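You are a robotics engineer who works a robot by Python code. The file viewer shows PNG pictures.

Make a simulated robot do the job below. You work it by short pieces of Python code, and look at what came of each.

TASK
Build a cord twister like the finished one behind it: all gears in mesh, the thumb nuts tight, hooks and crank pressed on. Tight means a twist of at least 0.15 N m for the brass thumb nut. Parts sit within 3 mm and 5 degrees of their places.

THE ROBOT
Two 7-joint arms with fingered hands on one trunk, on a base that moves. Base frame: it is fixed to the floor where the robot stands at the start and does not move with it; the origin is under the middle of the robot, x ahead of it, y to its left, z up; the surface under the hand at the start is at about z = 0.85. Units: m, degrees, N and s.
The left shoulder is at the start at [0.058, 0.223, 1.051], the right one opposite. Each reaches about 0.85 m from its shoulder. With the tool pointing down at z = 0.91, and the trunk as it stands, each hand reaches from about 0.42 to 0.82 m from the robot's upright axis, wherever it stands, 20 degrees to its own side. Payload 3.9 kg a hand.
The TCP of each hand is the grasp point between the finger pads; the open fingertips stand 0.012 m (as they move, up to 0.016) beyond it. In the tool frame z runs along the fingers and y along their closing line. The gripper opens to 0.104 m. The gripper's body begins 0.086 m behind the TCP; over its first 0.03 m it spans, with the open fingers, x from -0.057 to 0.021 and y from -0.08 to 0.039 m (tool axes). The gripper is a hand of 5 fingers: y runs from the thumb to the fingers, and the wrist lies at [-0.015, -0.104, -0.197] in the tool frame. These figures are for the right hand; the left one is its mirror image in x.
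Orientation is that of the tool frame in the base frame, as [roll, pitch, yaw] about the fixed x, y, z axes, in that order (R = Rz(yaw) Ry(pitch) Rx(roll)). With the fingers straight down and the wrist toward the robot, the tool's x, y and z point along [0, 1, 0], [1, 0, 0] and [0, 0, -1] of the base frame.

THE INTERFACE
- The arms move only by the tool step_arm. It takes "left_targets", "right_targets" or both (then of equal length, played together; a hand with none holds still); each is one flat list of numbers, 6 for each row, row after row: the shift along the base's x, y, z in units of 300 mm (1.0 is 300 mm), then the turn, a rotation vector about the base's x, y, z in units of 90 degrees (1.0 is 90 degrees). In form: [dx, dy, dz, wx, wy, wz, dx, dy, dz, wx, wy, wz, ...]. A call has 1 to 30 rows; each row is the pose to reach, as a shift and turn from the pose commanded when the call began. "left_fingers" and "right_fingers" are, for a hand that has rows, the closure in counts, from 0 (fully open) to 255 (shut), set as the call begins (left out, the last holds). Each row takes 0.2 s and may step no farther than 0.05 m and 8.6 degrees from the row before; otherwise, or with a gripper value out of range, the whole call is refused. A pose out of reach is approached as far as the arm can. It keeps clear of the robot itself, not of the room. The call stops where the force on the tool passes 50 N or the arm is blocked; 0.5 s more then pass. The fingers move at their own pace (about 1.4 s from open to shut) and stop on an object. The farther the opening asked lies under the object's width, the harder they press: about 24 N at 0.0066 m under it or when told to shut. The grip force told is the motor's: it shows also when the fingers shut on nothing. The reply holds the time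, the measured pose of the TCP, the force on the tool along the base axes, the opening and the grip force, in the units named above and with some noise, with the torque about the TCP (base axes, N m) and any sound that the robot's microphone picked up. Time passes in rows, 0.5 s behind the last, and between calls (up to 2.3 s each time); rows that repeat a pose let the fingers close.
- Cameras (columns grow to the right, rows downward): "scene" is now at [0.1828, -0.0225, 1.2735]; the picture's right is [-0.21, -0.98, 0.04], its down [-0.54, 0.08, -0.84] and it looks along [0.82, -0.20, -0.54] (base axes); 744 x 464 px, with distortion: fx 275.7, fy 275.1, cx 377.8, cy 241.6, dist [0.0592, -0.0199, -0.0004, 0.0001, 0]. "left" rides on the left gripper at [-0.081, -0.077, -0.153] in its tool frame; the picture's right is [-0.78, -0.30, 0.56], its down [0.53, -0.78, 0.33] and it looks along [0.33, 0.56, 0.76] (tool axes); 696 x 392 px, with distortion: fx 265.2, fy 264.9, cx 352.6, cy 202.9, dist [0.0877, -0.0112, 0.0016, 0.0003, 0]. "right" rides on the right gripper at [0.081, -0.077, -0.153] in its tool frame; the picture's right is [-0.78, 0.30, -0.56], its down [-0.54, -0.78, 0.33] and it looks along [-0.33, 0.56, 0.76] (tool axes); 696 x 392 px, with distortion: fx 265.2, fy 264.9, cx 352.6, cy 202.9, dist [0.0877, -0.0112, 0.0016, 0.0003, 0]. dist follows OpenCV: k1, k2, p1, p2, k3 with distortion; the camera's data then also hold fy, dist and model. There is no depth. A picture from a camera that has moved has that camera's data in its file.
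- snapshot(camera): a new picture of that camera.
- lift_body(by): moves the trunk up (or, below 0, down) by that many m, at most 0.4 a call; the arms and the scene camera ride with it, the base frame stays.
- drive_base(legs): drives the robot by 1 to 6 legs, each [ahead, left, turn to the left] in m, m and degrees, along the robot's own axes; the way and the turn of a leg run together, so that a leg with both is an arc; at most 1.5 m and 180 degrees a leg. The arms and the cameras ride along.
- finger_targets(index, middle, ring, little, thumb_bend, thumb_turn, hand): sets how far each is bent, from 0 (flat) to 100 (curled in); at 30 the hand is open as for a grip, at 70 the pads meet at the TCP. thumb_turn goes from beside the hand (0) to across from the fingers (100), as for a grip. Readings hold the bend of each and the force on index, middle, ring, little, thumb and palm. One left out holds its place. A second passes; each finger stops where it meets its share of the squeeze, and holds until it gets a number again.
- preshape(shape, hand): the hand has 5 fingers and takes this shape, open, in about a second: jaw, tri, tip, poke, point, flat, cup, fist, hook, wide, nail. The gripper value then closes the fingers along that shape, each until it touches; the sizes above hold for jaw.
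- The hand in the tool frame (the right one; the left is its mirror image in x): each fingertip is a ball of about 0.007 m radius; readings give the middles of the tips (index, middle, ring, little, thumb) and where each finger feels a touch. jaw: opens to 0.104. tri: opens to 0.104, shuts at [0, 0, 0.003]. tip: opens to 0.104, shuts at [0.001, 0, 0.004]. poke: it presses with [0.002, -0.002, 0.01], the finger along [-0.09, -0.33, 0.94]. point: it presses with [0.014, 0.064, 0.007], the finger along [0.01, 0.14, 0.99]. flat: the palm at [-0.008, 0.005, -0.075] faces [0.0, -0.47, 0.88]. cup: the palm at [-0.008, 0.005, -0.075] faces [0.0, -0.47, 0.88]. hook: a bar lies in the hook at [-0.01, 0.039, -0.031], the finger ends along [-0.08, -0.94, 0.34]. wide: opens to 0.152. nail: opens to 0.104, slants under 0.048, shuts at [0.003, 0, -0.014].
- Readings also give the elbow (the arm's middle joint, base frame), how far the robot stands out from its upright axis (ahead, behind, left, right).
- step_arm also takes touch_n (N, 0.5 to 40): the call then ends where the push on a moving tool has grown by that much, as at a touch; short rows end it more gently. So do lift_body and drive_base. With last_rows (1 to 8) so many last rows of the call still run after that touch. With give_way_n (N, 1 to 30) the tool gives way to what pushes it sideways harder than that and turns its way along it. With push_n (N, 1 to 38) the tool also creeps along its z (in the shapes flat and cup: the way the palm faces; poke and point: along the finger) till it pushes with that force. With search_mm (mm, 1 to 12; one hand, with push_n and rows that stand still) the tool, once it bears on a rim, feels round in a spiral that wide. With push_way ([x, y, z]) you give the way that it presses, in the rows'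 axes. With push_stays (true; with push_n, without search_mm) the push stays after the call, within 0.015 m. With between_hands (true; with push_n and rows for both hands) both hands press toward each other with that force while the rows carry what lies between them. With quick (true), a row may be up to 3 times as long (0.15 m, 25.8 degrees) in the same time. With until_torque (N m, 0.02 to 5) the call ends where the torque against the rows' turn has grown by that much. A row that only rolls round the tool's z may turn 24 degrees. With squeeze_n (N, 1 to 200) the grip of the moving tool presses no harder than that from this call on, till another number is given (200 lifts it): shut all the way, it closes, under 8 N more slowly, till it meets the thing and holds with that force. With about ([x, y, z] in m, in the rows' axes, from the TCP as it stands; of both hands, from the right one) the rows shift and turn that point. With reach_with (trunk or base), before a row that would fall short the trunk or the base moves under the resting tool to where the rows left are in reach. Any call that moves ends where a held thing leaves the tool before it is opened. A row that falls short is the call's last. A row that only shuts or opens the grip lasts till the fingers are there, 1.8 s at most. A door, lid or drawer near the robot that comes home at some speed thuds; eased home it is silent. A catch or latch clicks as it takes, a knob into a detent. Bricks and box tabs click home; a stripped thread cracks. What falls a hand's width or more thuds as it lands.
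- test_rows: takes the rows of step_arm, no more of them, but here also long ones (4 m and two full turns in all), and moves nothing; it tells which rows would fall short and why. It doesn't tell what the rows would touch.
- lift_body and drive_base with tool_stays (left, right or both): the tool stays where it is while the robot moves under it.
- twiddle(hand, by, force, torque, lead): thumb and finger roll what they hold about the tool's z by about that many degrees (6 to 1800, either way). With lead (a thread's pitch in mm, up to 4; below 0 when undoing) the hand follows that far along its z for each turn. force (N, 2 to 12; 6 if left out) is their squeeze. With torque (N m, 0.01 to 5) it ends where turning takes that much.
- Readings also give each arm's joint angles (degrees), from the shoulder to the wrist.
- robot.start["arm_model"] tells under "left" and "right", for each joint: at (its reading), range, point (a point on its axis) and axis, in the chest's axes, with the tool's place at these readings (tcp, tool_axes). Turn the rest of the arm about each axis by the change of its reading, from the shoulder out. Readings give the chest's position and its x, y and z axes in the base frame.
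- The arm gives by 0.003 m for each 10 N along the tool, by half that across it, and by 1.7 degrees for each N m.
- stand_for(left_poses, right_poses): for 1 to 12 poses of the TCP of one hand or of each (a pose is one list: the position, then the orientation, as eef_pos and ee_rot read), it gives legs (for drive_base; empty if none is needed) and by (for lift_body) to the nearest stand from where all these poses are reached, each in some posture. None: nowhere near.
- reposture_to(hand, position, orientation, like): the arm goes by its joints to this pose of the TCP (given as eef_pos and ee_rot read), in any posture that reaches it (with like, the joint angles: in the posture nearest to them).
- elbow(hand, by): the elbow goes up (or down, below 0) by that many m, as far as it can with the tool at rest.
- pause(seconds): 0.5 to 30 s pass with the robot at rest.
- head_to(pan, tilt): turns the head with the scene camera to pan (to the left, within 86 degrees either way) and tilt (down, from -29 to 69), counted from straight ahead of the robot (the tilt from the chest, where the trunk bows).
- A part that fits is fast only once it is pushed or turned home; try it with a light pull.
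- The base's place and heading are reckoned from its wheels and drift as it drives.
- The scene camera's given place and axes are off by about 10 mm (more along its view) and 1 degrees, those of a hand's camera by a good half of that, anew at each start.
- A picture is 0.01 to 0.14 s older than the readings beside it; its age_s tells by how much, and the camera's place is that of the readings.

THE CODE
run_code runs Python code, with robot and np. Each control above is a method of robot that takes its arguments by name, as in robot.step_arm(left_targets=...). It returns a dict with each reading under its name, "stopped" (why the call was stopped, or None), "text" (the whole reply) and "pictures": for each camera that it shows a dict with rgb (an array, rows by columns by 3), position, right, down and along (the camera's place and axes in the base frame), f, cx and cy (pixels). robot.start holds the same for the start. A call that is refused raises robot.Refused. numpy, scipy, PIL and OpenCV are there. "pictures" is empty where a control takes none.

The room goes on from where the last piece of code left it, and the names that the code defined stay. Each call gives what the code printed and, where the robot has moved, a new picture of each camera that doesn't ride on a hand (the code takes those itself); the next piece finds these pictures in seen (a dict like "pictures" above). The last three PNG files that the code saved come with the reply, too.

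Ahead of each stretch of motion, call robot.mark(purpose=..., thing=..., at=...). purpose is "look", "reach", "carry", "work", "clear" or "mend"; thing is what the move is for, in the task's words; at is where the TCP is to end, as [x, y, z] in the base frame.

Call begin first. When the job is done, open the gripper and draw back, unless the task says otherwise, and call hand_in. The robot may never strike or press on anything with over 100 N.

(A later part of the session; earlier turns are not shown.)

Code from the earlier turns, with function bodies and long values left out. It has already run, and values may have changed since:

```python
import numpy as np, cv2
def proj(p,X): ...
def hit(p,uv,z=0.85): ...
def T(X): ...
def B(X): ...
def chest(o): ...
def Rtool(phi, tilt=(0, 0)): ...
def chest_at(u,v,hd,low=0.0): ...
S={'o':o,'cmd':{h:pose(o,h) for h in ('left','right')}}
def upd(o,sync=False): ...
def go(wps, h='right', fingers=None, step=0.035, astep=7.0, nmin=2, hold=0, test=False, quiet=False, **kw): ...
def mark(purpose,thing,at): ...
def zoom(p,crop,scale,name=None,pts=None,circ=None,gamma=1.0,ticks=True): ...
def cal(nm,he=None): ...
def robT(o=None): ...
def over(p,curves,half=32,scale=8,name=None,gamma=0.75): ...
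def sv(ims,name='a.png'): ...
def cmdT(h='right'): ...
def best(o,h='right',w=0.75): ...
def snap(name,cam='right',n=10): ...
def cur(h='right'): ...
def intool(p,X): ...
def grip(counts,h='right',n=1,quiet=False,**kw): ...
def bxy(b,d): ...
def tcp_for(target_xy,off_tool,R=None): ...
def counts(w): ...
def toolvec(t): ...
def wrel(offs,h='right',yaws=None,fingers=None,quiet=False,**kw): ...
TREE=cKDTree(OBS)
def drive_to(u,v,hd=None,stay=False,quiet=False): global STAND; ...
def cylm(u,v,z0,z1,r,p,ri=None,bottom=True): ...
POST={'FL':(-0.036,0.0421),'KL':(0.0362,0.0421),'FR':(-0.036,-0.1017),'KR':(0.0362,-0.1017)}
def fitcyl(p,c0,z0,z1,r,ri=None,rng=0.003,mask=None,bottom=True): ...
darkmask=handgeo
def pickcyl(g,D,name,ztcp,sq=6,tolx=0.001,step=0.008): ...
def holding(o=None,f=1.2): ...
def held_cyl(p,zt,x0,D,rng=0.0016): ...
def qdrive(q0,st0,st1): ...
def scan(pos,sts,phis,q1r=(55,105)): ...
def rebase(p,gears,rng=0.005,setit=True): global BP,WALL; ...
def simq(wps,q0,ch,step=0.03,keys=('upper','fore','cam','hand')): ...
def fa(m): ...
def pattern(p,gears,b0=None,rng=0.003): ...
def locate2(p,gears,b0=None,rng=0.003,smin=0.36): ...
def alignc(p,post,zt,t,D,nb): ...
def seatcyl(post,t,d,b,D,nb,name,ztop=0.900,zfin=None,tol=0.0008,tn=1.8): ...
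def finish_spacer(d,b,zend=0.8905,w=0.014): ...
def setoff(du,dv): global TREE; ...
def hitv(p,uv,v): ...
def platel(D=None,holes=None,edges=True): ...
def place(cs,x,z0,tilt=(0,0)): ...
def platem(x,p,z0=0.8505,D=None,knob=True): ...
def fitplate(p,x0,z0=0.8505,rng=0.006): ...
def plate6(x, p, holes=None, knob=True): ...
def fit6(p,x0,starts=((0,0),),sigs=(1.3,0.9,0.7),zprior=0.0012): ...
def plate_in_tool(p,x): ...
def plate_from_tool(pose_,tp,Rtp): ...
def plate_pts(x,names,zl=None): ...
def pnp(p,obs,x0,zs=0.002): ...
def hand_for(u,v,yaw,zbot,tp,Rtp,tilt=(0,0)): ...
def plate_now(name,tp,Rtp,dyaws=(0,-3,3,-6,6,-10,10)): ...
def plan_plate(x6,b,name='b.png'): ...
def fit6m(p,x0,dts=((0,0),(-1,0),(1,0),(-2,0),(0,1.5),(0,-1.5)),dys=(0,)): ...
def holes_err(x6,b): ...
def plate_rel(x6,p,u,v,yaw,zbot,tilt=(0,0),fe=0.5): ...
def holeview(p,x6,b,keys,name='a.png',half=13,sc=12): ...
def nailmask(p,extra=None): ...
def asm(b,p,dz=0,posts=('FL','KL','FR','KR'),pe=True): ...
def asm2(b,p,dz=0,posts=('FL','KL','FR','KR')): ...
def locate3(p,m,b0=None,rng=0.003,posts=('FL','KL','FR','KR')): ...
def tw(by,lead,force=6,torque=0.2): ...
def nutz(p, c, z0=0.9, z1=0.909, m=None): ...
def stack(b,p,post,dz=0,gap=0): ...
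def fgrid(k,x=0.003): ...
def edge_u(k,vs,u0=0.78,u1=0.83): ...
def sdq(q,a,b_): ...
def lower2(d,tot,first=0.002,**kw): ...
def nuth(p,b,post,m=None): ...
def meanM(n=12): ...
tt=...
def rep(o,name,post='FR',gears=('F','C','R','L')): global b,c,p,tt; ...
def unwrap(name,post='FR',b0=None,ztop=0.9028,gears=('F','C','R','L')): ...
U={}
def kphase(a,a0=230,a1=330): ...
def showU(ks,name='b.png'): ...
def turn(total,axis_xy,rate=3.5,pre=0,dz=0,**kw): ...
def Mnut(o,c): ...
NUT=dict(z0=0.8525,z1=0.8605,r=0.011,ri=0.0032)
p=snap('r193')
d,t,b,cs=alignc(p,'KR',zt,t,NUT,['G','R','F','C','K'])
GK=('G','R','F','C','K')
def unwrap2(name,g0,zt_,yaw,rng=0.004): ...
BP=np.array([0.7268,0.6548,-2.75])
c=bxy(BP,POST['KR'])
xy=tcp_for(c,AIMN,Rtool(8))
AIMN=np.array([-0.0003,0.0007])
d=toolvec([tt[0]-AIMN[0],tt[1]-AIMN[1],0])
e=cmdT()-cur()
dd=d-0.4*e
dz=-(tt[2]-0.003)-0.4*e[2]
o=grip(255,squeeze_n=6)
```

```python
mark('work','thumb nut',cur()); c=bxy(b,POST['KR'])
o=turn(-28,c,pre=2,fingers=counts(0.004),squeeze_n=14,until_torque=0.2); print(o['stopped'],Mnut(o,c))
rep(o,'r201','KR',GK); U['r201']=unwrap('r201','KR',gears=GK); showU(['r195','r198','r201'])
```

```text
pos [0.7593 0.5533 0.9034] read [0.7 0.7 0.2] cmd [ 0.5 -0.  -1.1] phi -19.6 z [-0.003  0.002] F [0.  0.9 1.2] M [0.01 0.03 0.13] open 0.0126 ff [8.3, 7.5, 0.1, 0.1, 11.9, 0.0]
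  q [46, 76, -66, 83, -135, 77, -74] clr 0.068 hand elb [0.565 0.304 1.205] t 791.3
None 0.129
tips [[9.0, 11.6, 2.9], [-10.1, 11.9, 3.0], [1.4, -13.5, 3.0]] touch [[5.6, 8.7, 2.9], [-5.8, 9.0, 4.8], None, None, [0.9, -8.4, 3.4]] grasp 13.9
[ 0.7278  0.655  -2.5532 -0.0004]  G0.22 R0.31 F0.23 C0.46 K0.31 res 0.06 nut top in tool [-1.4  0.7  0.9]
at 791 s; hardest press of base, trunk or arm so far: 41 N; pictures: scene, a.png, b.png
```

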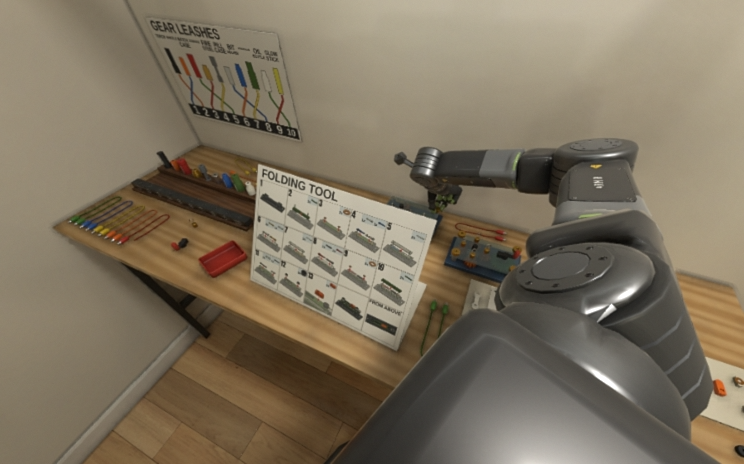

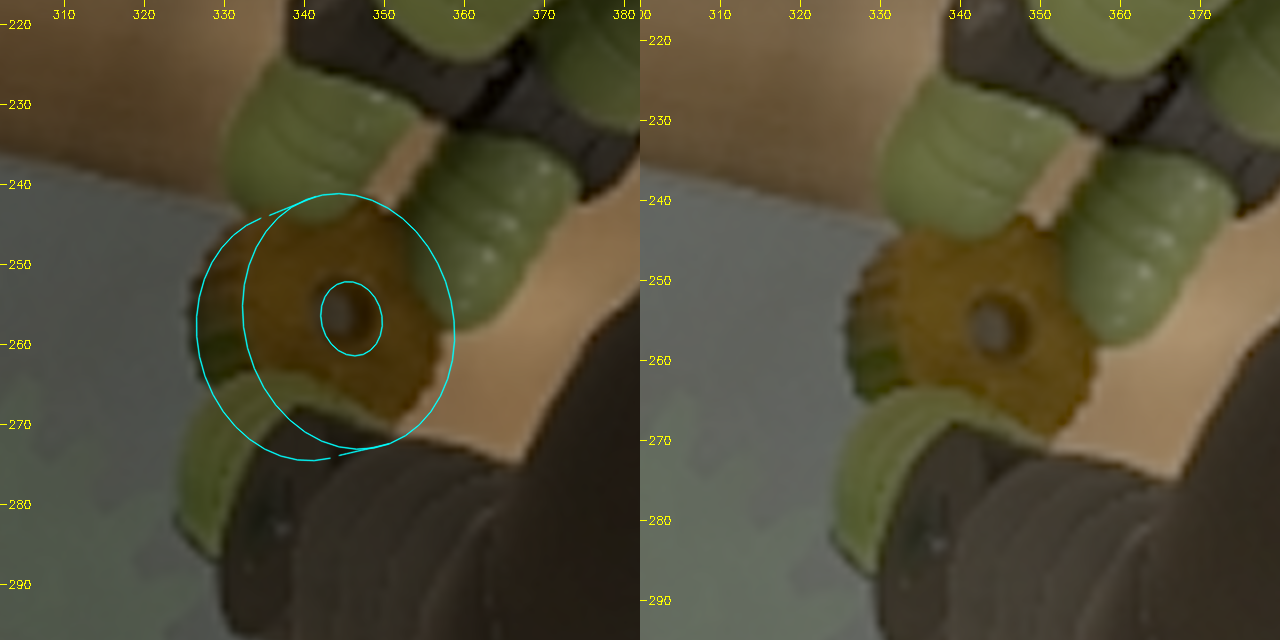

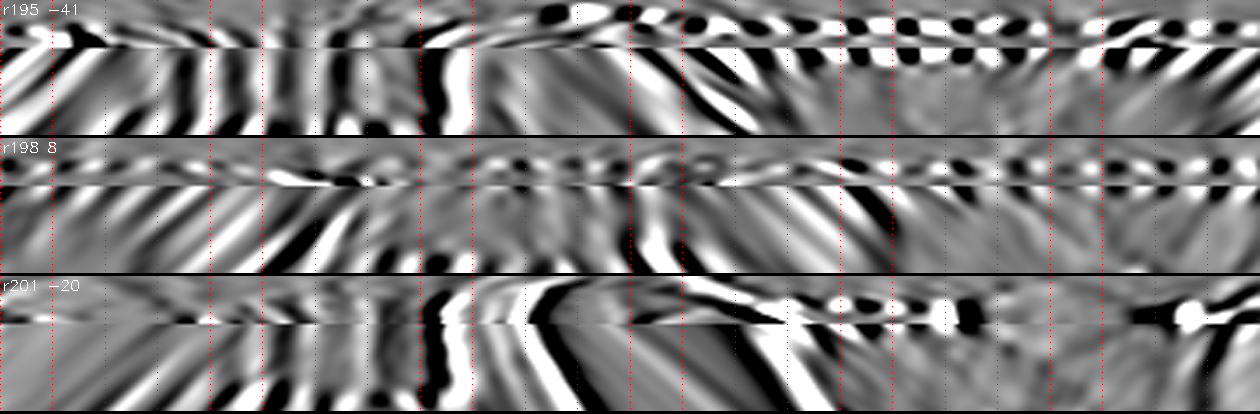

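```python
o=turn(-24,c,pre=1,dz=0.0012,rate=4,squeeze_n=21,until_torque=0.09); print(o['stopped'],Mnut(o,c))
rep(o,'r202','KR',GK); U['r202']=unwrap('r202','KR',gears=GK); showU(['r195','r201','r202'])
```

```text
pos [0.7592 0.5552 0.9032] read [ 0.4 -0.1 -0.2] cmd [ 0.1 -0.  -0.1] phi -37.7 z [0.002 0.008] F [ 0.6  2.9 -0.1] M [ 0.03 -0.03  0.19] open 0.011 ff [14.0, 9.9, 0.0, 0.0, 18.7, 0.0]
  q [50, 71, -67, 75, -133, 88, -63] clr 0.044 wall elb [0.565 0.335 1.192] t 793.3
  STOPPED: stopped in row 7 (right hand): the torque grew by the amount asked; the commanded pose is now the measured one
stopped in row 7 (right hand): the torque grew by the amount asked; the commanded pose is now the measured one 0.187
tips [[9.6, 10.8, 3.2], [-11.2, 11.6, 3.6], [-1.8, -14.0, 2.3]] touch [[7.1, 8.5, 2.6], [-9.3, 7.5, 2.6], None, None, [-1.3, -9.4, 2.3]] grasp 20.8
[ 0.73    0.6475  4.0504 -0.0271]  G0.20 R0.29 F0.29 C0.30 K0.37 res 4.94 nut top in tool [ 3.3 15.2 27.5]
at 793 s; hardest press of base, trunk or arm so far: 41 N; pictures: scene, a.png, b.png
```

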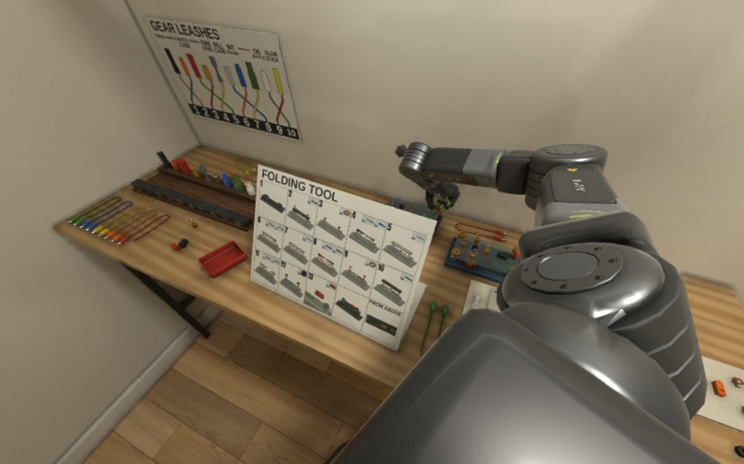

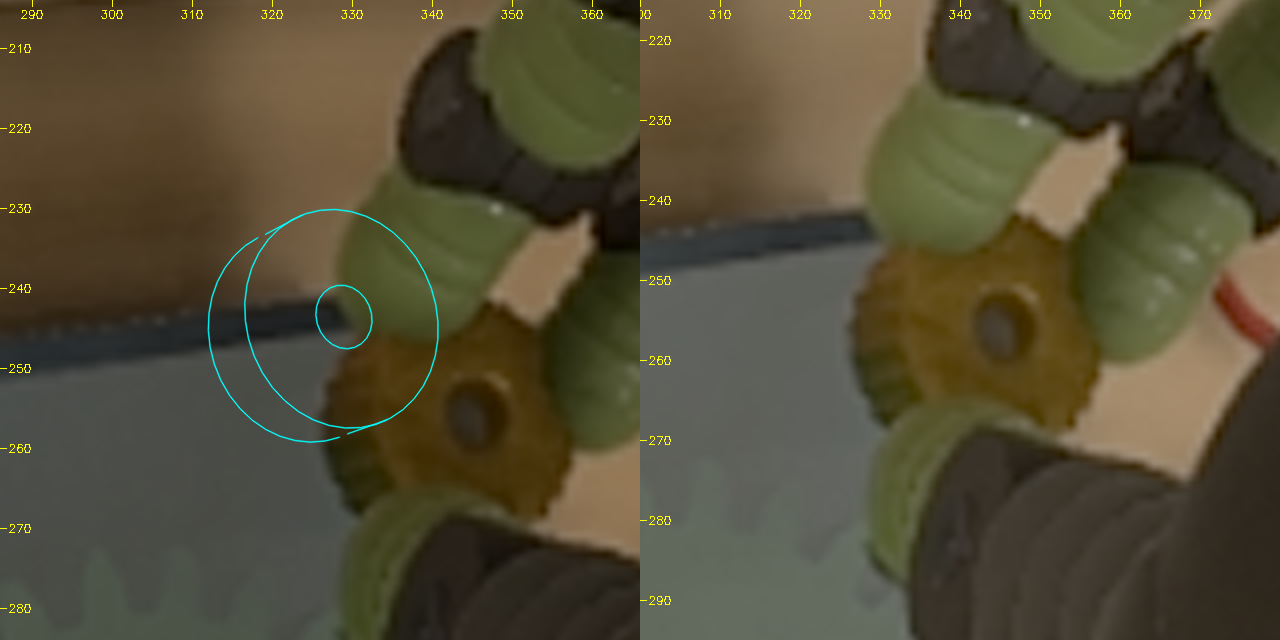

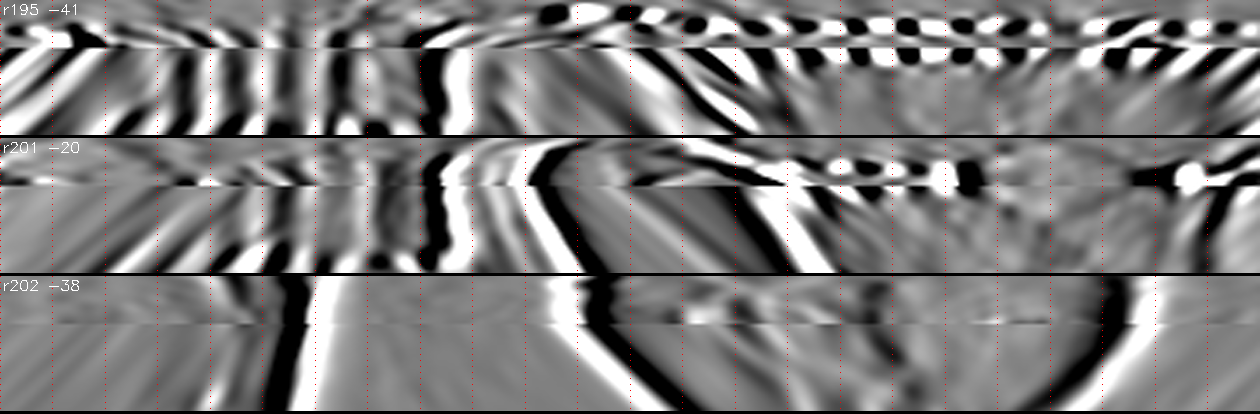

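```python
c=np.array([0.7595,0.553])
o=upd(robot.pause(seconds=0.5)); print(T(o['right_wrist_force']).round(1),T(o['right_moment']).round(2),Mnut(o,c),o['right_finger forces'])
print(T(o['left_eef_pos']),T(o['left_elbow']),o['stands out'],robT())
q0=o['right_joint angles']; ch=chest(o); st0=robT()
wps=[((0.757,0.553,0.918),-37),((0.735,0.58,0.945),-33),((0.728,0.64,0.96),-30)]
q1,m=simq(wps,q0,ch); print(q1.round(),fa(m))
for st1 in [(0.03,0.90,70),(0.03,0.95,70),(0.06,0.95,70),(0.06,0.98,70),(0.06,0.95,60),(0.06,1.0,60),(0.03,0.95,60)]:
    q2,w,tc=sdq(q1,st0,st1)
    for ph in (-30,-43):
        q3,m=simq([((0.75,1.205,0.93),ph),((0.768,1.208,0.89),ph),((0.768,1.208,0.863),ph)],q2,chest_at(*st1)); print(st1,w,tc,ph,q3.round(),fa(m))
```

```text
[0.8 2.5 0.1] [-0.02 -0.05  0.22] 0.218 [15.0, 10.9, 0.1, 0.0, 19.3, 0.0]
[-0.01514365  0.93229686  1.2924    ] [-0.27778355  0.80846644  1.2698    ] [0.548, 0.308, 0.505, 0.682] (0.03037941395554472, 0.40929156014718604, 69.9)
[  60.   63.  -65.   76. -137.   98.  -70.] 0.075f e0.000 j6:17 q6:89 dq3 up94 fo75 ha79 ca147 fi65 wa47
(0.03, 0.9, 70) worst (0.02, 'upper')  tcp [0.726 1.131 0.953] phi -30  -30 [  66.   34.  -68.   21. -143.   74.  -84.] 0.008u e0.000 j6:17 q6:74 dq10 up8 fo23 ha64 ca87 fi73 wa50
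(0.03, 0.9, 70) worst (0.02, 'upper')  tcp [0.726 1.131 0.953] phi -30  -43 [  67.   29.  -61.   12. -149.   78.  -77.] 0.008u e0.012 j4:10 q6:78 dq17 up8 fo23 ha61 ca89 fi74 wa30
(0.03, 0.95, 70) worst (0.019, 'upper')  tcp [0.726 1.181 0.953] phi -30  -30 [  58.   49.  -68.   46. -141.   81.  -76.] 0.009u e0.000 j6:18 q6:80 dq8 up9 fo30 ha64 ca87 fi77 wa50
(0.03, 0.95, 70) worst (0.019, 'upper')  tcp [0.726 1.181 0.953] phi -30  -43 [  62.   42.  -67.   32. -141.   85.  -72.] 0.015u e0.000 j6:16 q6:84 dq8 up15 fo36 ha68 ca95 fi75 wa24
(0.06, 0.95, 70) worst (0.026, 'upper')  tcp [0.756 1.181 0.953] phi -30  -30 [  56.   51.  -68.   57. -140.   86.  -71.] 0.001u e0.000 j6:17 q6:85 dq6 up1 fo38 ha64 ca87 fi81 wa50
(0.06, 0.95, 70) worst (0.026, 'upper')  tcp [0.756 1.181 0.953] phi -30  -43 [  59.   46.  -67.   46. -140.   91.  -65.] 0.015u e0.000 j6:13 q6:90 dq7 up15 fo51 ha68 ca95 fi85 wa24
(0.06, 0.98, 70) worst (0.026, 'upper')  tcp [0.756 1.211 0.953] phi -30  -30 [  54.   57.  -68.   64. -139.   86.  -68.] 0.009u e0.000 j6:18 q6:85 dq6 up9 fo47 ha64 ca87 fi81 wa50
(0.06, 0.98, 70) worst (0.026, 'upper')  tcp [0.756 1.211 0.953] phi -30  -43 [  56.   52.  -66.   56. -138.   92.  -62.] 0.018u e0.000 j6:13 q6:91 dq7 up18 fo56 ha68 ca95 fi85 wa24
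(0.06, 0.95, 60) worst (0.014, 'wall')  tcp [0.785 1.057 0.953] phi -40  -30 [  64.   33.  -70.   39. -145.   82.  -78.] 0.002u e0.000 j6:14 q6:81 dq7 up2 fo26 ha64 ca87 fi81 wa25
(0.06, 0.95, 60) worst (0.014, 'wall')  tcp [0.785 1.057 0.953] phi -40  -43 [  68.   22.  -69.   17. -145.   81.  -75.] 0.005u e0.000 j6:12 q6:81 dq11 up5 fo28 ha68 ca95 fi85 wa23
(0.06, 1.0, 60) worst (0.014, 'wall')  tcp [0.785 1.107 0.953] phi -40  -30 [  59.   44.  -70.   56. -144.   85.  -74.] -0.001u e0.000 j6:15 q6:85 dq6 up-1 fo29 ha64 ca87 fi81 wa28
(0.06, 1.0, 60) worst (0.014, 'wall')  tcp [0.785 1.107 0.953] phi -40  -43 [  61.   38.  -69.   45. -143.   90.  -68.] 0.011u e0.000 j6:11 q6:89 dq7 up11 fo40 ha68 ca95 fi85 wa24
(0.03, 0.95, 60) worst (0.017, 'upper')  tcp [0.755 1.057 0.953] phi -40  -30 [  67.   25.  -70.   19. -145.   73.  -86.] -0.000u e0.000 j6:16 q6:72 dq10 up0 fo12 ha64 ca87 fi81 wa50
(0.03, 0.95, 60) worst (0.017, 'upper')  tcp [0.755 1.057 0.953] phi -40  -43 [  66.   24.  -57.   19. -156.   80.  -78.] 0.001u e0.015 j5:8 q6:80 dq15 up1 fo14 ha59 ca88 fi76 wa33
at 794 s; hardest press of base, trunk or arm so far: 41 N; pictures: scene
```

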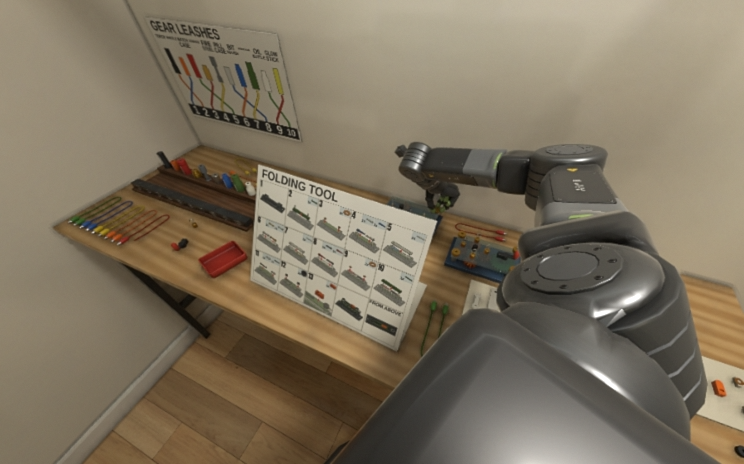

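```python
res=[]
for hv in (0.58,):
  wps=[((0.757,0.553,0.918),-37),((0.735,0.56,0.945),-28),((0.725,hv,0.962),-15)]
  q1,m=simq(wps,q0,ch); print(q1.round(),fa(m))
  for hd in (70,78,86):
    for u_ in (0.03,0.06):
      for v_ in (0.97,1.01):
        st1=(u_,v_,hd); q2,w,tc=sdq(q1,st0,st1)
        q3,m=simq([((0.75,1.205,0.94),-38),((0.768,1.208,0.89),-43),((0.768,1.208,0.863),-43)],q2,chest_at(*st1)); print(st1,w,tc,q3.round(),fa(m))
X=TREE.data; k=(X[:,2]>1.09)&(X[:,0]<0.7); print(X[k].min(0),X[k].max(0))
```

```text
[  53.   79.  -66.   93. -134.   86.  -76.] 0.079h e0.000 j6:24 q6:85 dq5 up136 fo90 ha79 ca140 fi66 wa47
(0.03, 0.97, 70) worst (0.048, 'upper')  tcp [0.723 1.141 0.955] phi -15  [  59.   47.  -66.   41. -140.   87.  -69.] 0.019u e0.000 j6:17 q6:86 dq9 up19 fo40 ha68 ca95 fi67 wa24
(0.03, 1.01, 70) worst (0.047, 'upper')  tcp [0.723 1.181 0.955] phi -15  [  54.   55.  -66.   54. -137.   88.  -66.] 0.031u e0.000 j6:18 q6:87 dq8 up31 fo52 ha68 ca95 fi68 wa24
(0.06, 0.97, 70) worst (0.052, 'upper')  tcp [0.753 1.141 0.955] phi -15  [  56.   50.  -66.   53. -139.   92.  -63.] 0.016u e0.000 j6:14 q6:88 dq8 up16 fo53 ha68 ca95 fi85 wa24
(0.06, 1.01, 70) worst (0.051, 'upper')  tcp [0.753 1.181 0.955] phi -15  [  52.   58.  -66.   63. -136.   92.  -60.] 0.025u e0.000 j6:15 q6:88 dq7 up25 fo62 ha68 ca95 fi85 wa24
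(0.03, 0.97, 78) worst (0.038, 'fing')  tcp [0.692 1.236 0.955] phi -7  [  52.   62.  -66.   54. -132.   87.  -63.] 0.035u e0.000 j6:19 q6:86 dq8 up35 fo61 ha68 ca95 fi41 wa24
(0.03, 1.01, 78) worst (0.038, 'fing')  tcp [0.692 1.276 0.955] phi -7  [  48.   69.  -67.   63. -129.   85.  -59.] 0.050u e0.000 j6:22 q6:85 dq7 up50 fo75 ha68 ca95 fi43 wa24
(0.06, 0.97, 78) worst (0.052, 'upper')  tcp [0.722 1.236 0.955] phi -7  [  50.   64.  -66.   63. -131.   90.  -57.] 0.032u e0.000 j6:16 q6:87 dq7 up32 fo73 ha68 ca95 fi66 wa24
(0.06, 1.01, 78) worst (0.052, 'upper')  tcp [0.722 1.276 0.955] phi -7  [  47.   71.  -68.   71. -128.   88.  -53.] 0.051u e0.000 j6:19 q6:86 dq7 up51 fo81 ha68 ca95 fi65 wa24
(0.03, 0.97, 86) worst (0.003, 'fing')  tcp [0.649 1.326 0.955] phi 1  [  45.   75.  -70.   62. -122.   82.  -57.] 0.055h e0.000 j6:25 q6:82 dq7 up63 fo81 ha55 ca95 fi11 wa24
(0.03, 1.01, 86) worst (0.002, 'fing')  tcp [0.649 1.366 0.955] phi 1  [  42.   82.  -74.   70. -119.   78.  -53.] 0.055h e0.000 j6:29 q6:78 dq7 up88 fo81 ha55 ca95 fi10 wa24
(0.06, 0.97, 86) worst (0.028, 'fing')  tcp [0.679 1.326 0.955] phi 1  [  44.   77.  -71.   70. -122.   85.  -51.] 0.064h e0.000 j6:22 q6:84 dq7 up64 fo81 ha64 ca95 fi31 wa24
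(0.06, 1.01, 86) worst (0.028, 'fing')  tcp [0.679 1.366 0.955] phi 1  [  42.   84.  -75.   77. -119.   80.  -47.] 0.063h e0.000 j6:27 q6:80 dq6 up90 fo81 ha63 ca95 fi31 wa24
[0.46738462 0.502      1.09553846] [0.5        0.92453846 1.116     ]
at 794 s; hardest press of base, trunk or arm so far: 41 N; pictures: none, as the robot has not moved
```

```python
s_=snap('s203','scene'); zoom(s_,(0,0,372,464),2.5,'a.png',gamma=0.8)
print(T(hit(s_,np.array([[201,146],[52,226]]),0.85)),T(hit(s_,np.array([[140,383],[207,335],[60,440]]),0.0)))
for k in ['r86','r94','r105','r113','r150']:
    q=cal(k); print(k,proj(q,B(np.array([[0.81,1.6,0.85],[0.3,1.6,0.85]]))).round())
```

```text
[[0.79115246 1.57436248 0.85      ]
 [0.25595527 1.59242087 0.85      ]] [[ 0.00498224  1.63923278  0.        ]
 [ 0.30484424  1.54158934  0.        ]
 [-0.28479491  1.73650035  0.        ]]
r86 [[-10000. -10000.]
 [-10000. -10000.]]
r94 [[-10000. -10000.]
 [-10000. -10000.]]
r105 [[   194.   -234.]
 [-10000. -10000.]]
r113 [[-10000. -10000.]
 [-10000. -10000.]]
r150 [[-10000. -10000.]
 [-10000. -10000.]]
at 794 s; hardest press of base, trunk or arm so far: 41 N; pictures: a.png
```

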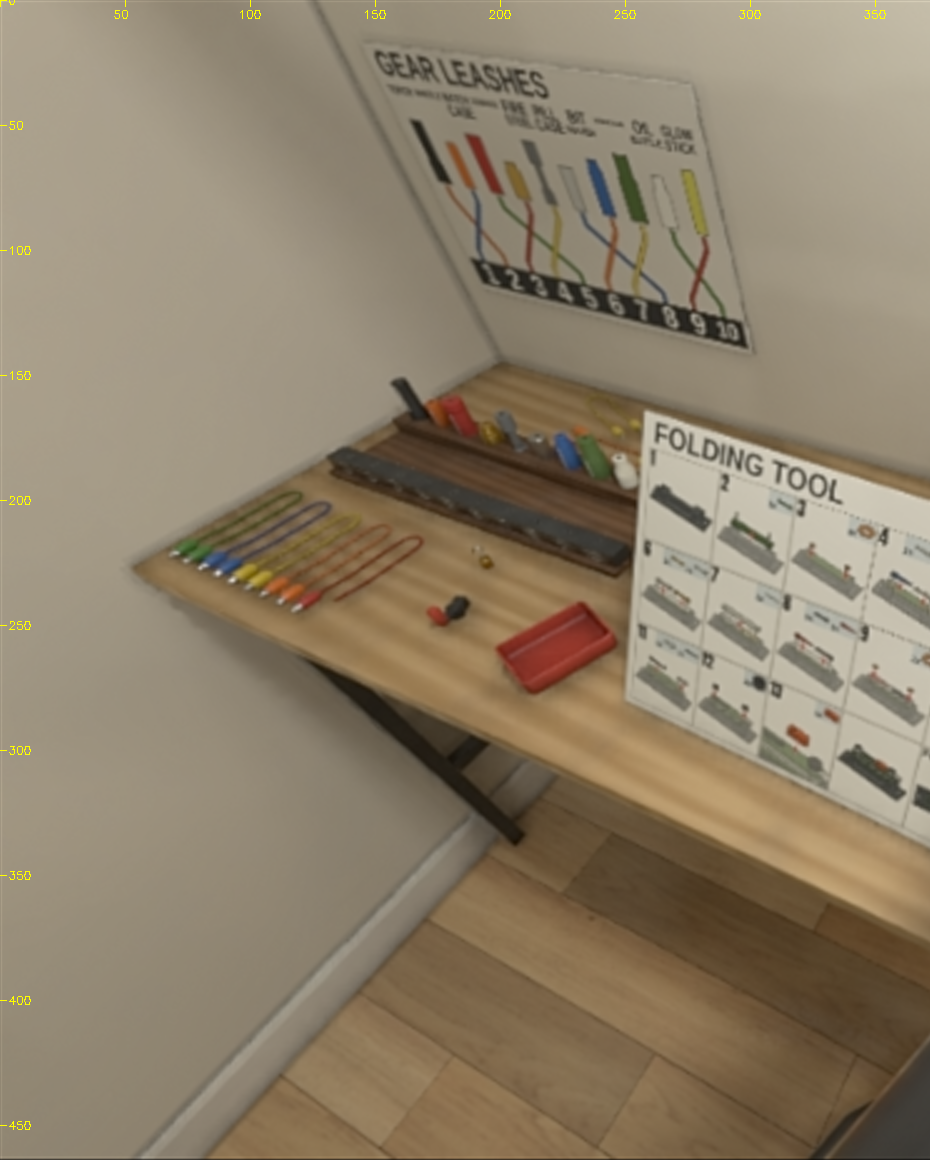

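```python
mark('clear','thumb nut',[0.738,0.556,0.94])
o=wrel([(0,0,0),(0,0,0),(-0.001,0,0.002),(-0.003,0,0.014),(-0.012,0.001,0.028),(-0.021,0.002,0.038)],yaws=[0,0,0,0,3,8],fingers=counts(0.03),squeeze_n=6)
p=snap('r204'); b,cs,msg=locate2(p,['C','R','K','G'],smin=0.2); print(b,msg,nuth(p,b,'KR'),nuth(p,b,'FR')); zoom(p,(100,120,420,392),3.2,'a.png',gamma=0.7)
mark('reach','thumb nut',[0.768,1.208,0.864])
o=upd(robot.preshape(shape='tip',hand='right')); S['cmd']['right']=best(o,'right',0.5)
o=go([((0.737,0.555,0.965),-22)],fingers=counts(0.031),step=0.006)
st0=robT(); st1=(0.03,0.965,78); q2,w,tc=sdq(o['right_joint angles'],st0,st1); print(w,tc)
q3,m=simq([((0.75,1.205,0.94),-38),((0.768,1.208,0.89),-43),((0.768,1.208,0.863),-43)],q2,chest_at(*st1)); print(q3.round(),fa(m))
if m['c']>0.025:
    o=drive_to(*st1); p=snap('r205'); zoom(p,(0,0,696,392),1.6,'b.png',gamma=0.8)
```

```text
pos [0.7381 0.5562 0.9418] read [-0.7  0.9 -0.9] cmd [ 0.2  0.9 -0.7] phi -30.0 z [0.002 0.005] F [ 0.1 -0.3 -1.4] M [-0.02  0.02  0.02] open 0.0304 ff [0.0, 0.2, 0.1, 0.0, 0.0, 0.0]
  q [52, 76, -66, 87, -133, 90, -66] clr 0.075 fing elb [0.567 0.31  1.214] t 796.3
[ 0.72666352  0.65475452 -2.35554012 -0.00022019]  C0.45 R0.31 K0.32 G0.23 res 0.09 (0.54, 0.9034) (0.62, 0.9028)
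pos [0.7377 0.5548 0.9666] read [-1.   1.2 -0.4] cmd [-0.7  0.2 -1.6] phi -22.0 z [-0.001  0.006] F [ 0.8  0.1 -0.2] M [ 0.01  0.01 -0.02] open 0.0318 ff [0.0, 0.1, 0.0, 0.0, 0.0, 0.1]
  q [52, 80, -65, 92, -132, 88, -72] clr 0.095 fing elb [0.569 0.29  1.23 ] t 799.0
worst (0.052, 'fing')  tcp [0.706 1.209 0.959] phi -14 
[  52.   61.  -65.   52. -133.   87.  -64.] 0.034u e0.000 j6:19 q6:87 dq7 up34 fo60 ha68 ca95 fi56 wa24
robot [ 0.042  0.974 78.2  ] took 3.9
pos [0.7187 1.2195 0.9664] read [0.7 1.2 0.7] cmd [0.2 0.4 0.2] phi -13.5 z [-0.001  0.004] F [-0.1  0.  -0.3] M [-0.02  0.01 -0.01] open 0.0316 ff [0.0, 0.0, 0.0, 0.0, 0.0, 0.1]
  q [52, 80, -65, 92, -132, 88, -72] clr 0.063 upper elb [0.59  0.933 1.229] t 802.9
at 803 s; hardest press of base, trunk or arm so far: 41 N; pictures: scene, a.png, b.png
```

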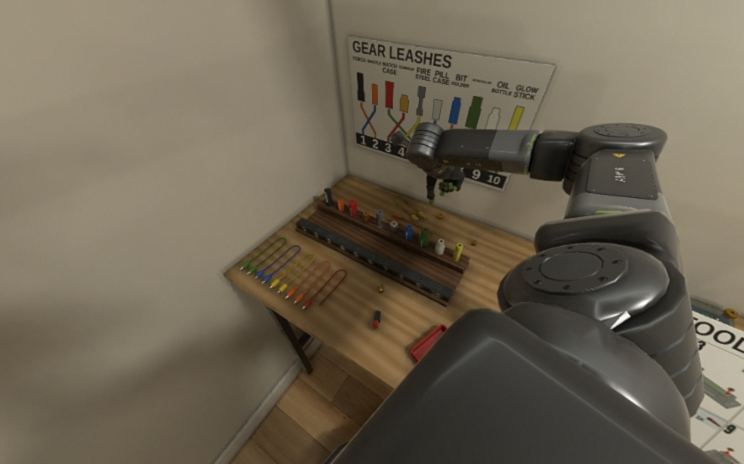

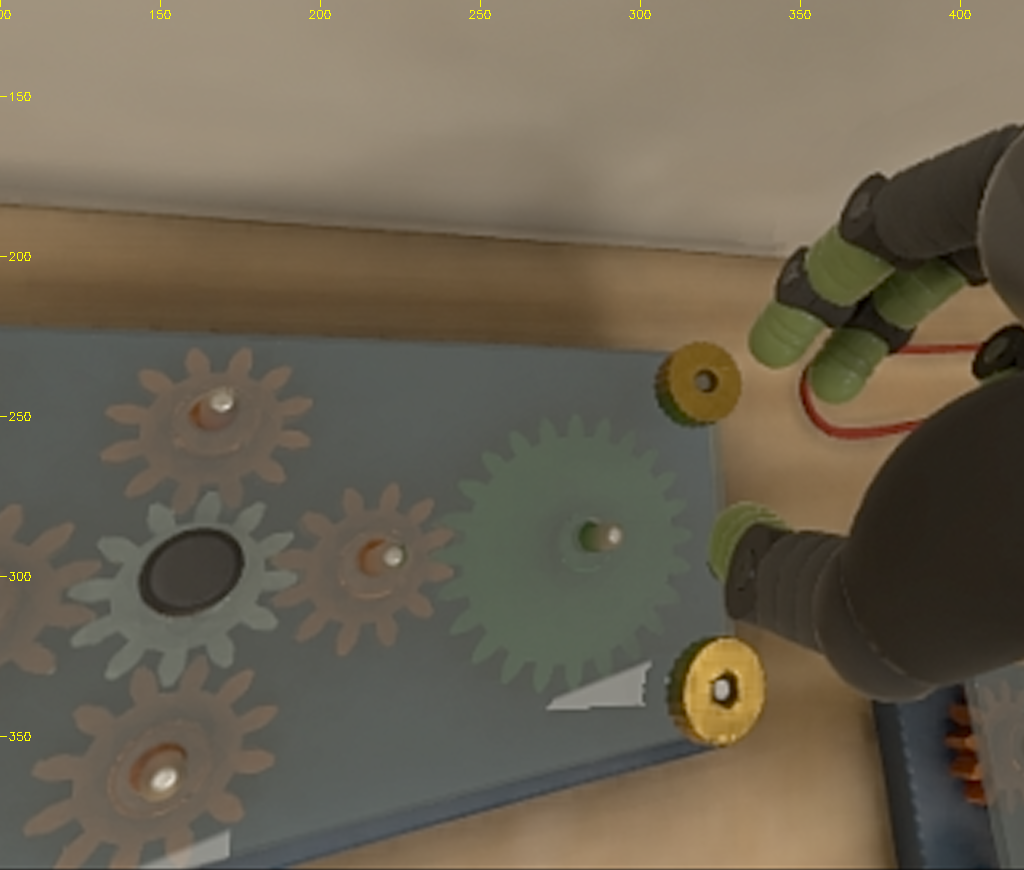

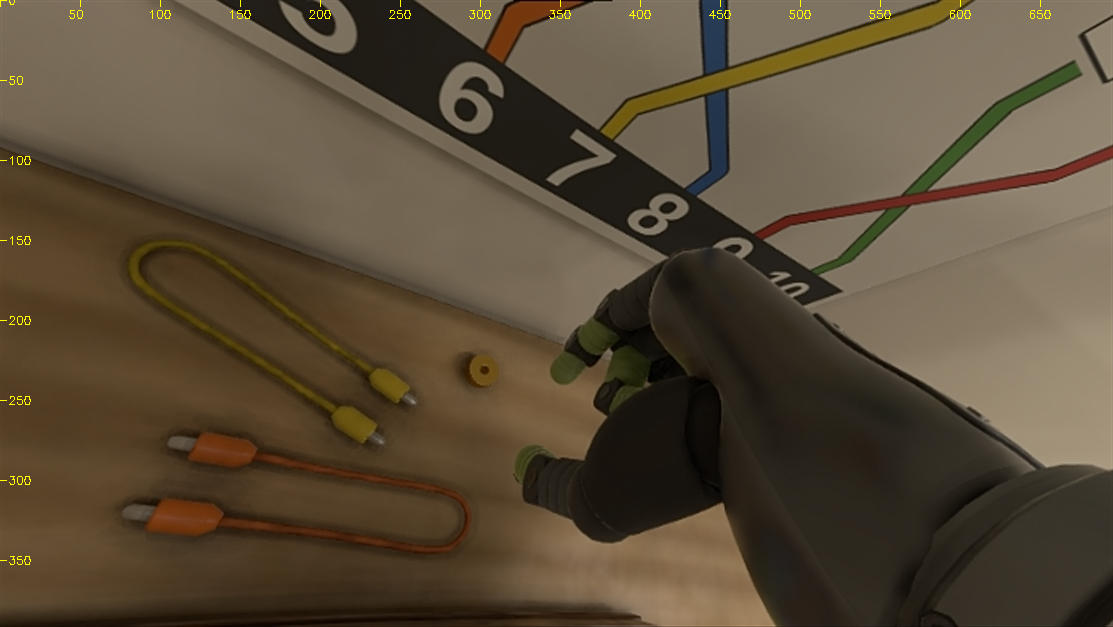

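```python
p=cal('r205'); g0=T(hit(p,np.array([[302.7,231]]),0.8605))[0]; g,s=fitcyl(p,g0,**NUT); print(g,s,edge_u('r205',[1.2,1.24,1.28]),'plug',T(hit(p,np.array([[258,250],[243,240]]),0.857)))
AIM=np.array([-0.0002,0.0003]); xy=tcp_for(g,AIM,Rtool(-42))
wps=[((xy[0]-0.016,xy[1]+0.002,0.925),-34),((xy[0]-0.005,xy[1],0.9),-41),((xy[0]-0.001,xy[1],0.884),-42)]
q3,m=simq(wps+[((*xy,0.863),-42)],S['o']['right_joint angles'],chest(S['o'])); print(q3.round(),fa(m))
if m['c']>0.025 and s>0.4:
    mark('reach','thumb nut',[*xy,0.864]); o=go(wps,step=0.02)
    p=snap('r206'); g,s=fitcyl(p,g,**NUT); print(g,s,intool(p,(*g,0.859)),edge_u('r206',[1.22,1.26]))
    over(p,cylm(*g,NUT['z0'],NUT['z1'],0.011,p,0.0032),80,5,'c.png');
```

```text
[0.76757735 1.21344055] 0.5836682173764626 [0.8124, 0.8112, 0.8104] plug [[0.73703382 1.25259057 0.857     ]
 [0.7428272  1.26847184 0.857     ]]
[  50.   62.  -66.   57. -132.   87.  -61.] 0.041u e0.000 j6:22 q6:87 dq6 up41 fo70 ha67 ca94 fi69 wa26
pos [0.7683 1.2137 0.8857] read [-0.3  0.4 -0. ] cmd [-1.8  0.1 -1.7] phi -42.2 z [0.001 0.002] F [0.  0.1 0.8] M [-0.02 -0.03  0.  ] open 0.0316 ff [0.0, 0.0, 0.0, 0.1, 0.1, 0.0]
  q [51, 64, -65, 60, -132, 90, -61] clr 0.025 wall elb [0.572 1.004 1.174] t 804.7
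[0.76871224 1.21178865] 0.6170143082635284 [-0.00116525  0.00159437  0.02674435] [0.8128, 0.8116]
at 805 s; hardest press of base, trunk or arm so far: 41 N; pictures: scene, c.png
```

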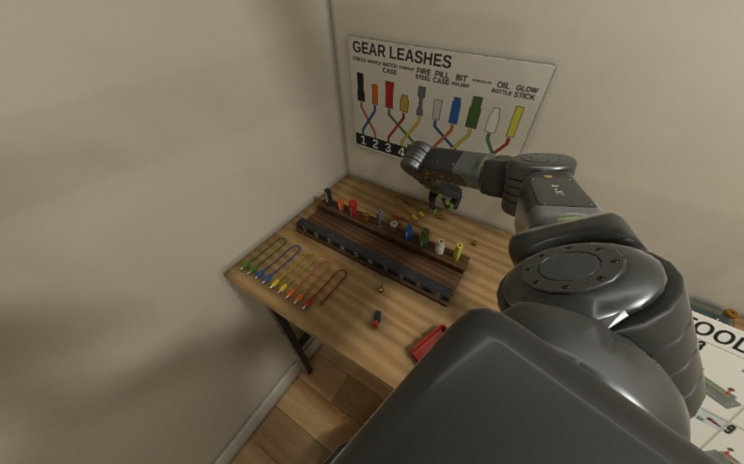

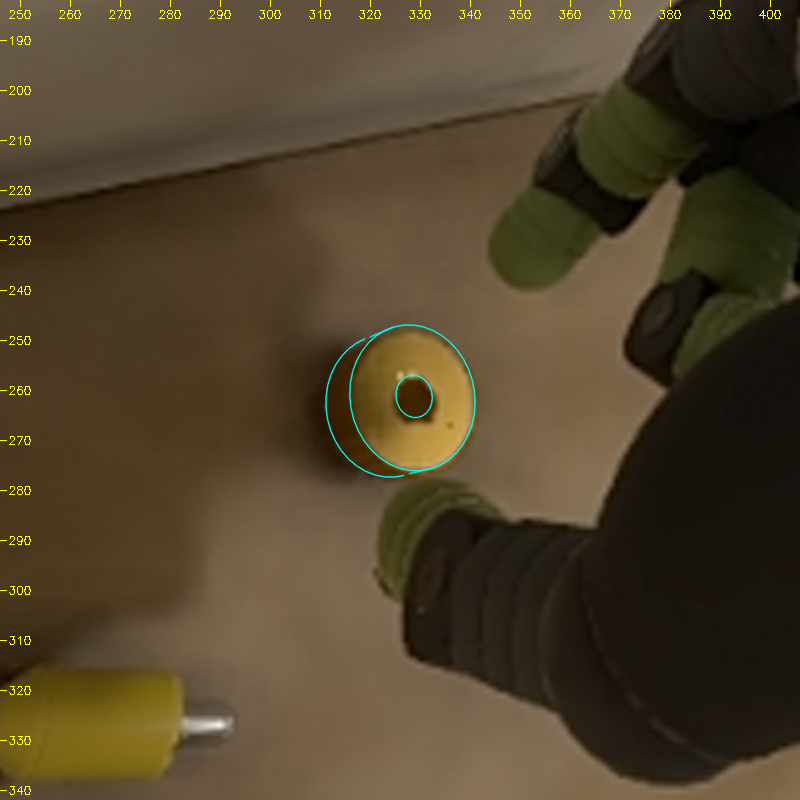

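```python
g=g+toolvec([-0.0002,-0.0005,0])[:2]
g,ok,p,zt=pickcyl(g,NUT,('r206','r207','r208'),0.8630,sq=6,tolx=0.0012); print(ok,zt)
```

```text
pos [0.7673 1.211  0.8625] read [ 0.6  1.  -0.1] cmd [ 0.6  1.  -0.1] phi -42.1 z [0.001 0.002] F [0.1 0.1 0.9] M [-0.02 -0.03 -0.02] open 0.0316 ff [0.2, 0.0, 0.1, 0.0, 0.0, 0.1]
  q [50, 63, -66, 58, -132, 87, -60] clr 0.027 wall elb [0.568 1.008 1.165] t 806.6
  STOPPED: stopped in row 5 (right hand): the force on the tool changed by as much as was asked; the commanded pose now l
[0.7683091  1.21273486] 0.5 [ 0.0019897  -0.00041448  0.00347795]
False None
at 807 s; hardest press of base, trunk or arm so far: 41 N; pictures: scene, a.png
```

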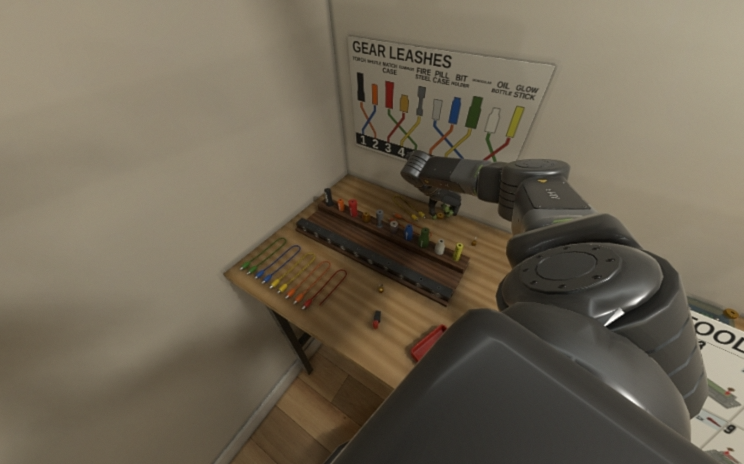

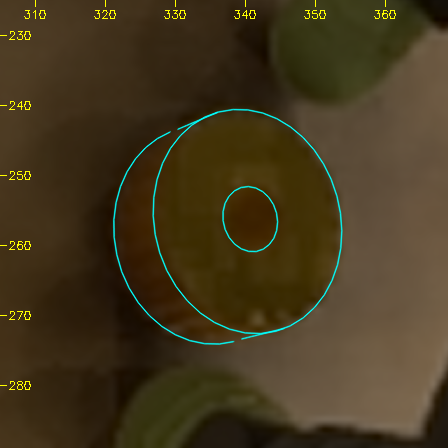

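```python
S['cmd']['right']=best(S['o'],'right',0.5)
d=toolvec([0.0017,-0.0003,0]); d[2]=0.0008
o=wrel([d,d],quiet=True); p=snap('r207'); g,s=fitcyl(p,g,**NUT); t=intool(p,(*g,0.8605)); print(t,s)
if abs(t[0]+0.0002)<0.0013:
    o=grip(255,squeeze_n=6); print(o['right_fingertips'][0],o['right_fingertips'][4],o.get('right_touch'))
    zt=cur()[2]-0.8605
    if holding():
        c=bxy(BP,POST['KL']); mark('carry','thumb nut',[*c,0.908]); c0=cmdT()
        o=go([(c0+[-0.001,0,0.016],None)],step=0.008,quiet=True); print(o['right_finger forces'],o['right_opening'])
        wps=[((0.758,1.212,0.915),-36),((0.735,1.215,0.965),-12)]
        q,m=simq(wps,o['right_joint angles'],chest(o)); print(q.round(),fa(m))
        if holding(): o=go(wps,step=0.025)
    p=snap('r209'); t,s,cv=held_cyl(p,zt,(0,0),NUT); print(zt,t,s); sv([over(p,cv,35,8),zoom(p,(305,222,375,292),8,gamma=0.7)])
    st0=robT()
    for st1 in [(0.03,0.52,70),(0.03,0.56,70),(0.02,0.5,72)]:
        q2,w,tc=sdq(o['right_joint angles'],st0,st1)
        q3,m=simq([((0.765,0.695,0.935),0),((0.765,0.695,0.905),0),((0.765,0.695,0.905),-48)],q2,chest_at(*st1)); print(st1,w,tc,q3.round(),fa(m))
```

```text
[0.00013883 0.00070123 0.00193088] 0.5173521987179271
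pos [0.767  1.2131 0.8622] read [0.1 1.2 0.1] cmd [ 1.3 -0.3  1.1] phi -42.1 z [0.    0.002] F [ 0.1 -0.3  0.9] M [-0.01 -0.03  0.02] open 0.0151 ff [7.2, 0.1, 0.0, 0.1, 5.8, 0.1]
  q [50, 62, -66, 57, -132, 87, -60] clr 0.027 wall elb [0.567 1.01  1.164] t 809.0
[0.0009, 0.0149, 0.0036] [-0.0006, -0.016, 0.003] [[0.0015, 0.011, 0.006], None, None, None, [-0.0009, -0.0109, 0.0023]]
[5.4, 0.1, 0.1, 0.0, 5.5, 0.1] 0.015
[  52.   81.  -65.   90. -132.   85.  -76.] 0.043u e0.000 j6:23 q6:84 dq6 up43 fo72 ha80 ca114 fi80 wa36
pos [0.7356 1.2151 0.9654] read [-0.2  1.1 -0.4] cmd [-0.6 -0.1 -0.4] phi -12.0 z [ 0.002 -0.002] F [0.2 0.1 0.2] M [0.01 0.01 0.02] open 0.015 ff [5.3, 0.1, 0.1, 0.0, 5.5, 0.0]
  q [52, 81, -65, 90, -133, 85, -76] clr 0.065 upper elb [0.591 0.93  1.231] t 812.0
0.001660299139359278 [0.00139638 0.00061301 0.00166039] 0.48002702597013236
(0.03, 0.52, 70) worst (0.056, 'upper')  tcp [0.749 0.661 0.957] phi -20  [  55.   61.  -64.   62. -135.   96.  -62.] 0.012u e0.000 j6:19 q6:65 dq4 up12 fo42 ha121 ca163 fi176 wa16
(0.03, 0.56, 70) worst (0.056, 'upper')  tcp [0.749 0.701 0.957] phi -20  [  52.   69.  -65.   70. -131.   94.  -60.] 0.024u e0.000 j6:21 q6:61 dq4 up24 fo56 ha120 ca162 fi185 wa16
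(0.02, 0.5, 72) worst (0.055, 'upper')  tcp [0.734 0.666 0.957] phi -18  [  56.   60.  -64.   57. -135.   94.  -64.] 0.009u e0.000 j6:20 q6:64 dq5 up9 fo33 ha110 ca151 fi177 wa16
at 812 s; hardest press of base, trunk or arm so far: 41 N; pictures: scene, a.png
```

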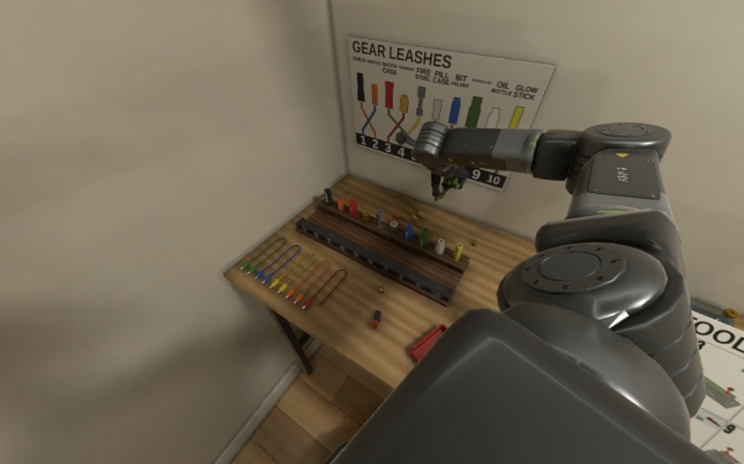

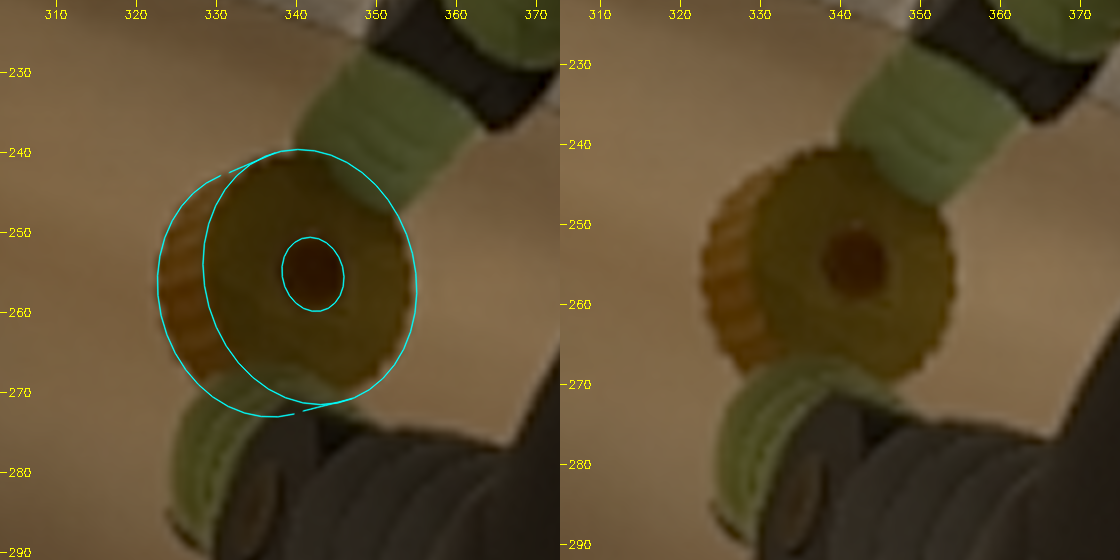

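```python
for st1 in [(0.03,0.60,70),(0.03,0.56,76),(0.04,0.60,76),(0.04,0.65,70),(0.04,0.53,78),(0.04,0.57,78)]:
    q2,w,tc=sdq(o['right_joint angles'],st0,st1)
    q3,m=simq([((0.765,0.695,0.935),0),((0.765,0.695,0.905),5),((0.765,0.695,0.905),-48)],q2,chest_at(*st1)); print(st1,w,tc,q3.round(),fa(m))
```

```text
(0.03, 0.6, 70) worst (0.055, 'upper')  tcp [0.749 0.741 0.957] phi -20  [  49.   76.  -67.   76. -128.   91.  -57.] 0.038u e0.000 j6:24 q6:52 dq6 up38 fo70 ha118 ca160 fi185 wa16
(0.03, 0.56, 76) worst (0.056, 'upper')  tcp [0.731 0.775 0.957] phi -14  [  48.   79.  -68.   75. -124.   89.  -55.] 0.047u e0.000 j6:25 q6:51 dq9 up47 fo83 ha104 ca145 fi185 wa16
(0.04, 0.6, 76) worst (0.056, 'upper')  tcp [0.741 0.815 0.957] phi -14  [  46.   86.  -72.   83. -121.   86.  -51.] 0.066u e0.000 j6:29 q6:47 dq8 up66 fo97 ha108 ca149 fi185 wa16
(0.04, 0.65, 70) worst (0.056, 'upper')  tcp [0.759 0.791 0.957] phi -20  [  46.   84.  -71.   85. -124.   86.  -54.] 0.061u e0.000 j5:28 q6:46 dq8 up61 fo92 ha124 ca166 fi185 wa16
(0.04, 0.53, 78) worst (0.056, 'upper')  tcp [0.733 0.769 0.957] phi -12  [  48.   78.  -68.   75. -124.   91.  -53.] 0.046u e0.000 j6:23 q6:55 dq9 up46 fo89 ha107 ca148 fi185 wa16
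(0.04, 0.57, 78) worst (0.056, 'upper')  tcp [0.733 0.809 0.957] phi -12  [  46.   85.  -71.   81. -121.   87.  -51.] 0.062u e0.000 j6:27 q6:48 dq7 up62 fo94 ha102 ca142 fi185 wa16
at 812 s; hardest press of base, trunk or arm so far: 41 N; pictures: none, as the robot has not moved
```

```python
o=drive_to(0.038,0.52,78)
p=snap('r210'); zoom(p,(200,100,600,392),2.8,'a.png',gamma=0.75)
print(proj(p,B(np.array([[*bxy(BP,POST[k]),0.9] for k in POST]))).round(1))
```

```text
robot [ 0.035  0.511 77.9  ] took 3.3
pos [0.7337 0.7466 0.9654] read [-0.5  2.2 -0. ] cmd [-0.2  0.7 -0. ] phi -12.6 z [ 0.001 -0.001] F [-0.6 -1.  -0.2] M [ 0.01 -0.01  0.  ] open 0.0154 ff [5.7, 0.1, 0.1, 0.1, 5.8, 0.1]
  q [52, 81, -65, 90, -132, 85, -76] clr 0.072 upper elb [0.587 0.462 1.231] t 815.3
[[343.5 330. ]
 [355.9 251.1]
 [452.6 357.7]
 [449.7 288.8]]
at 815 s; hardest press of base, trunk or arm so far: 41 N; pictures: scene, a.png
```

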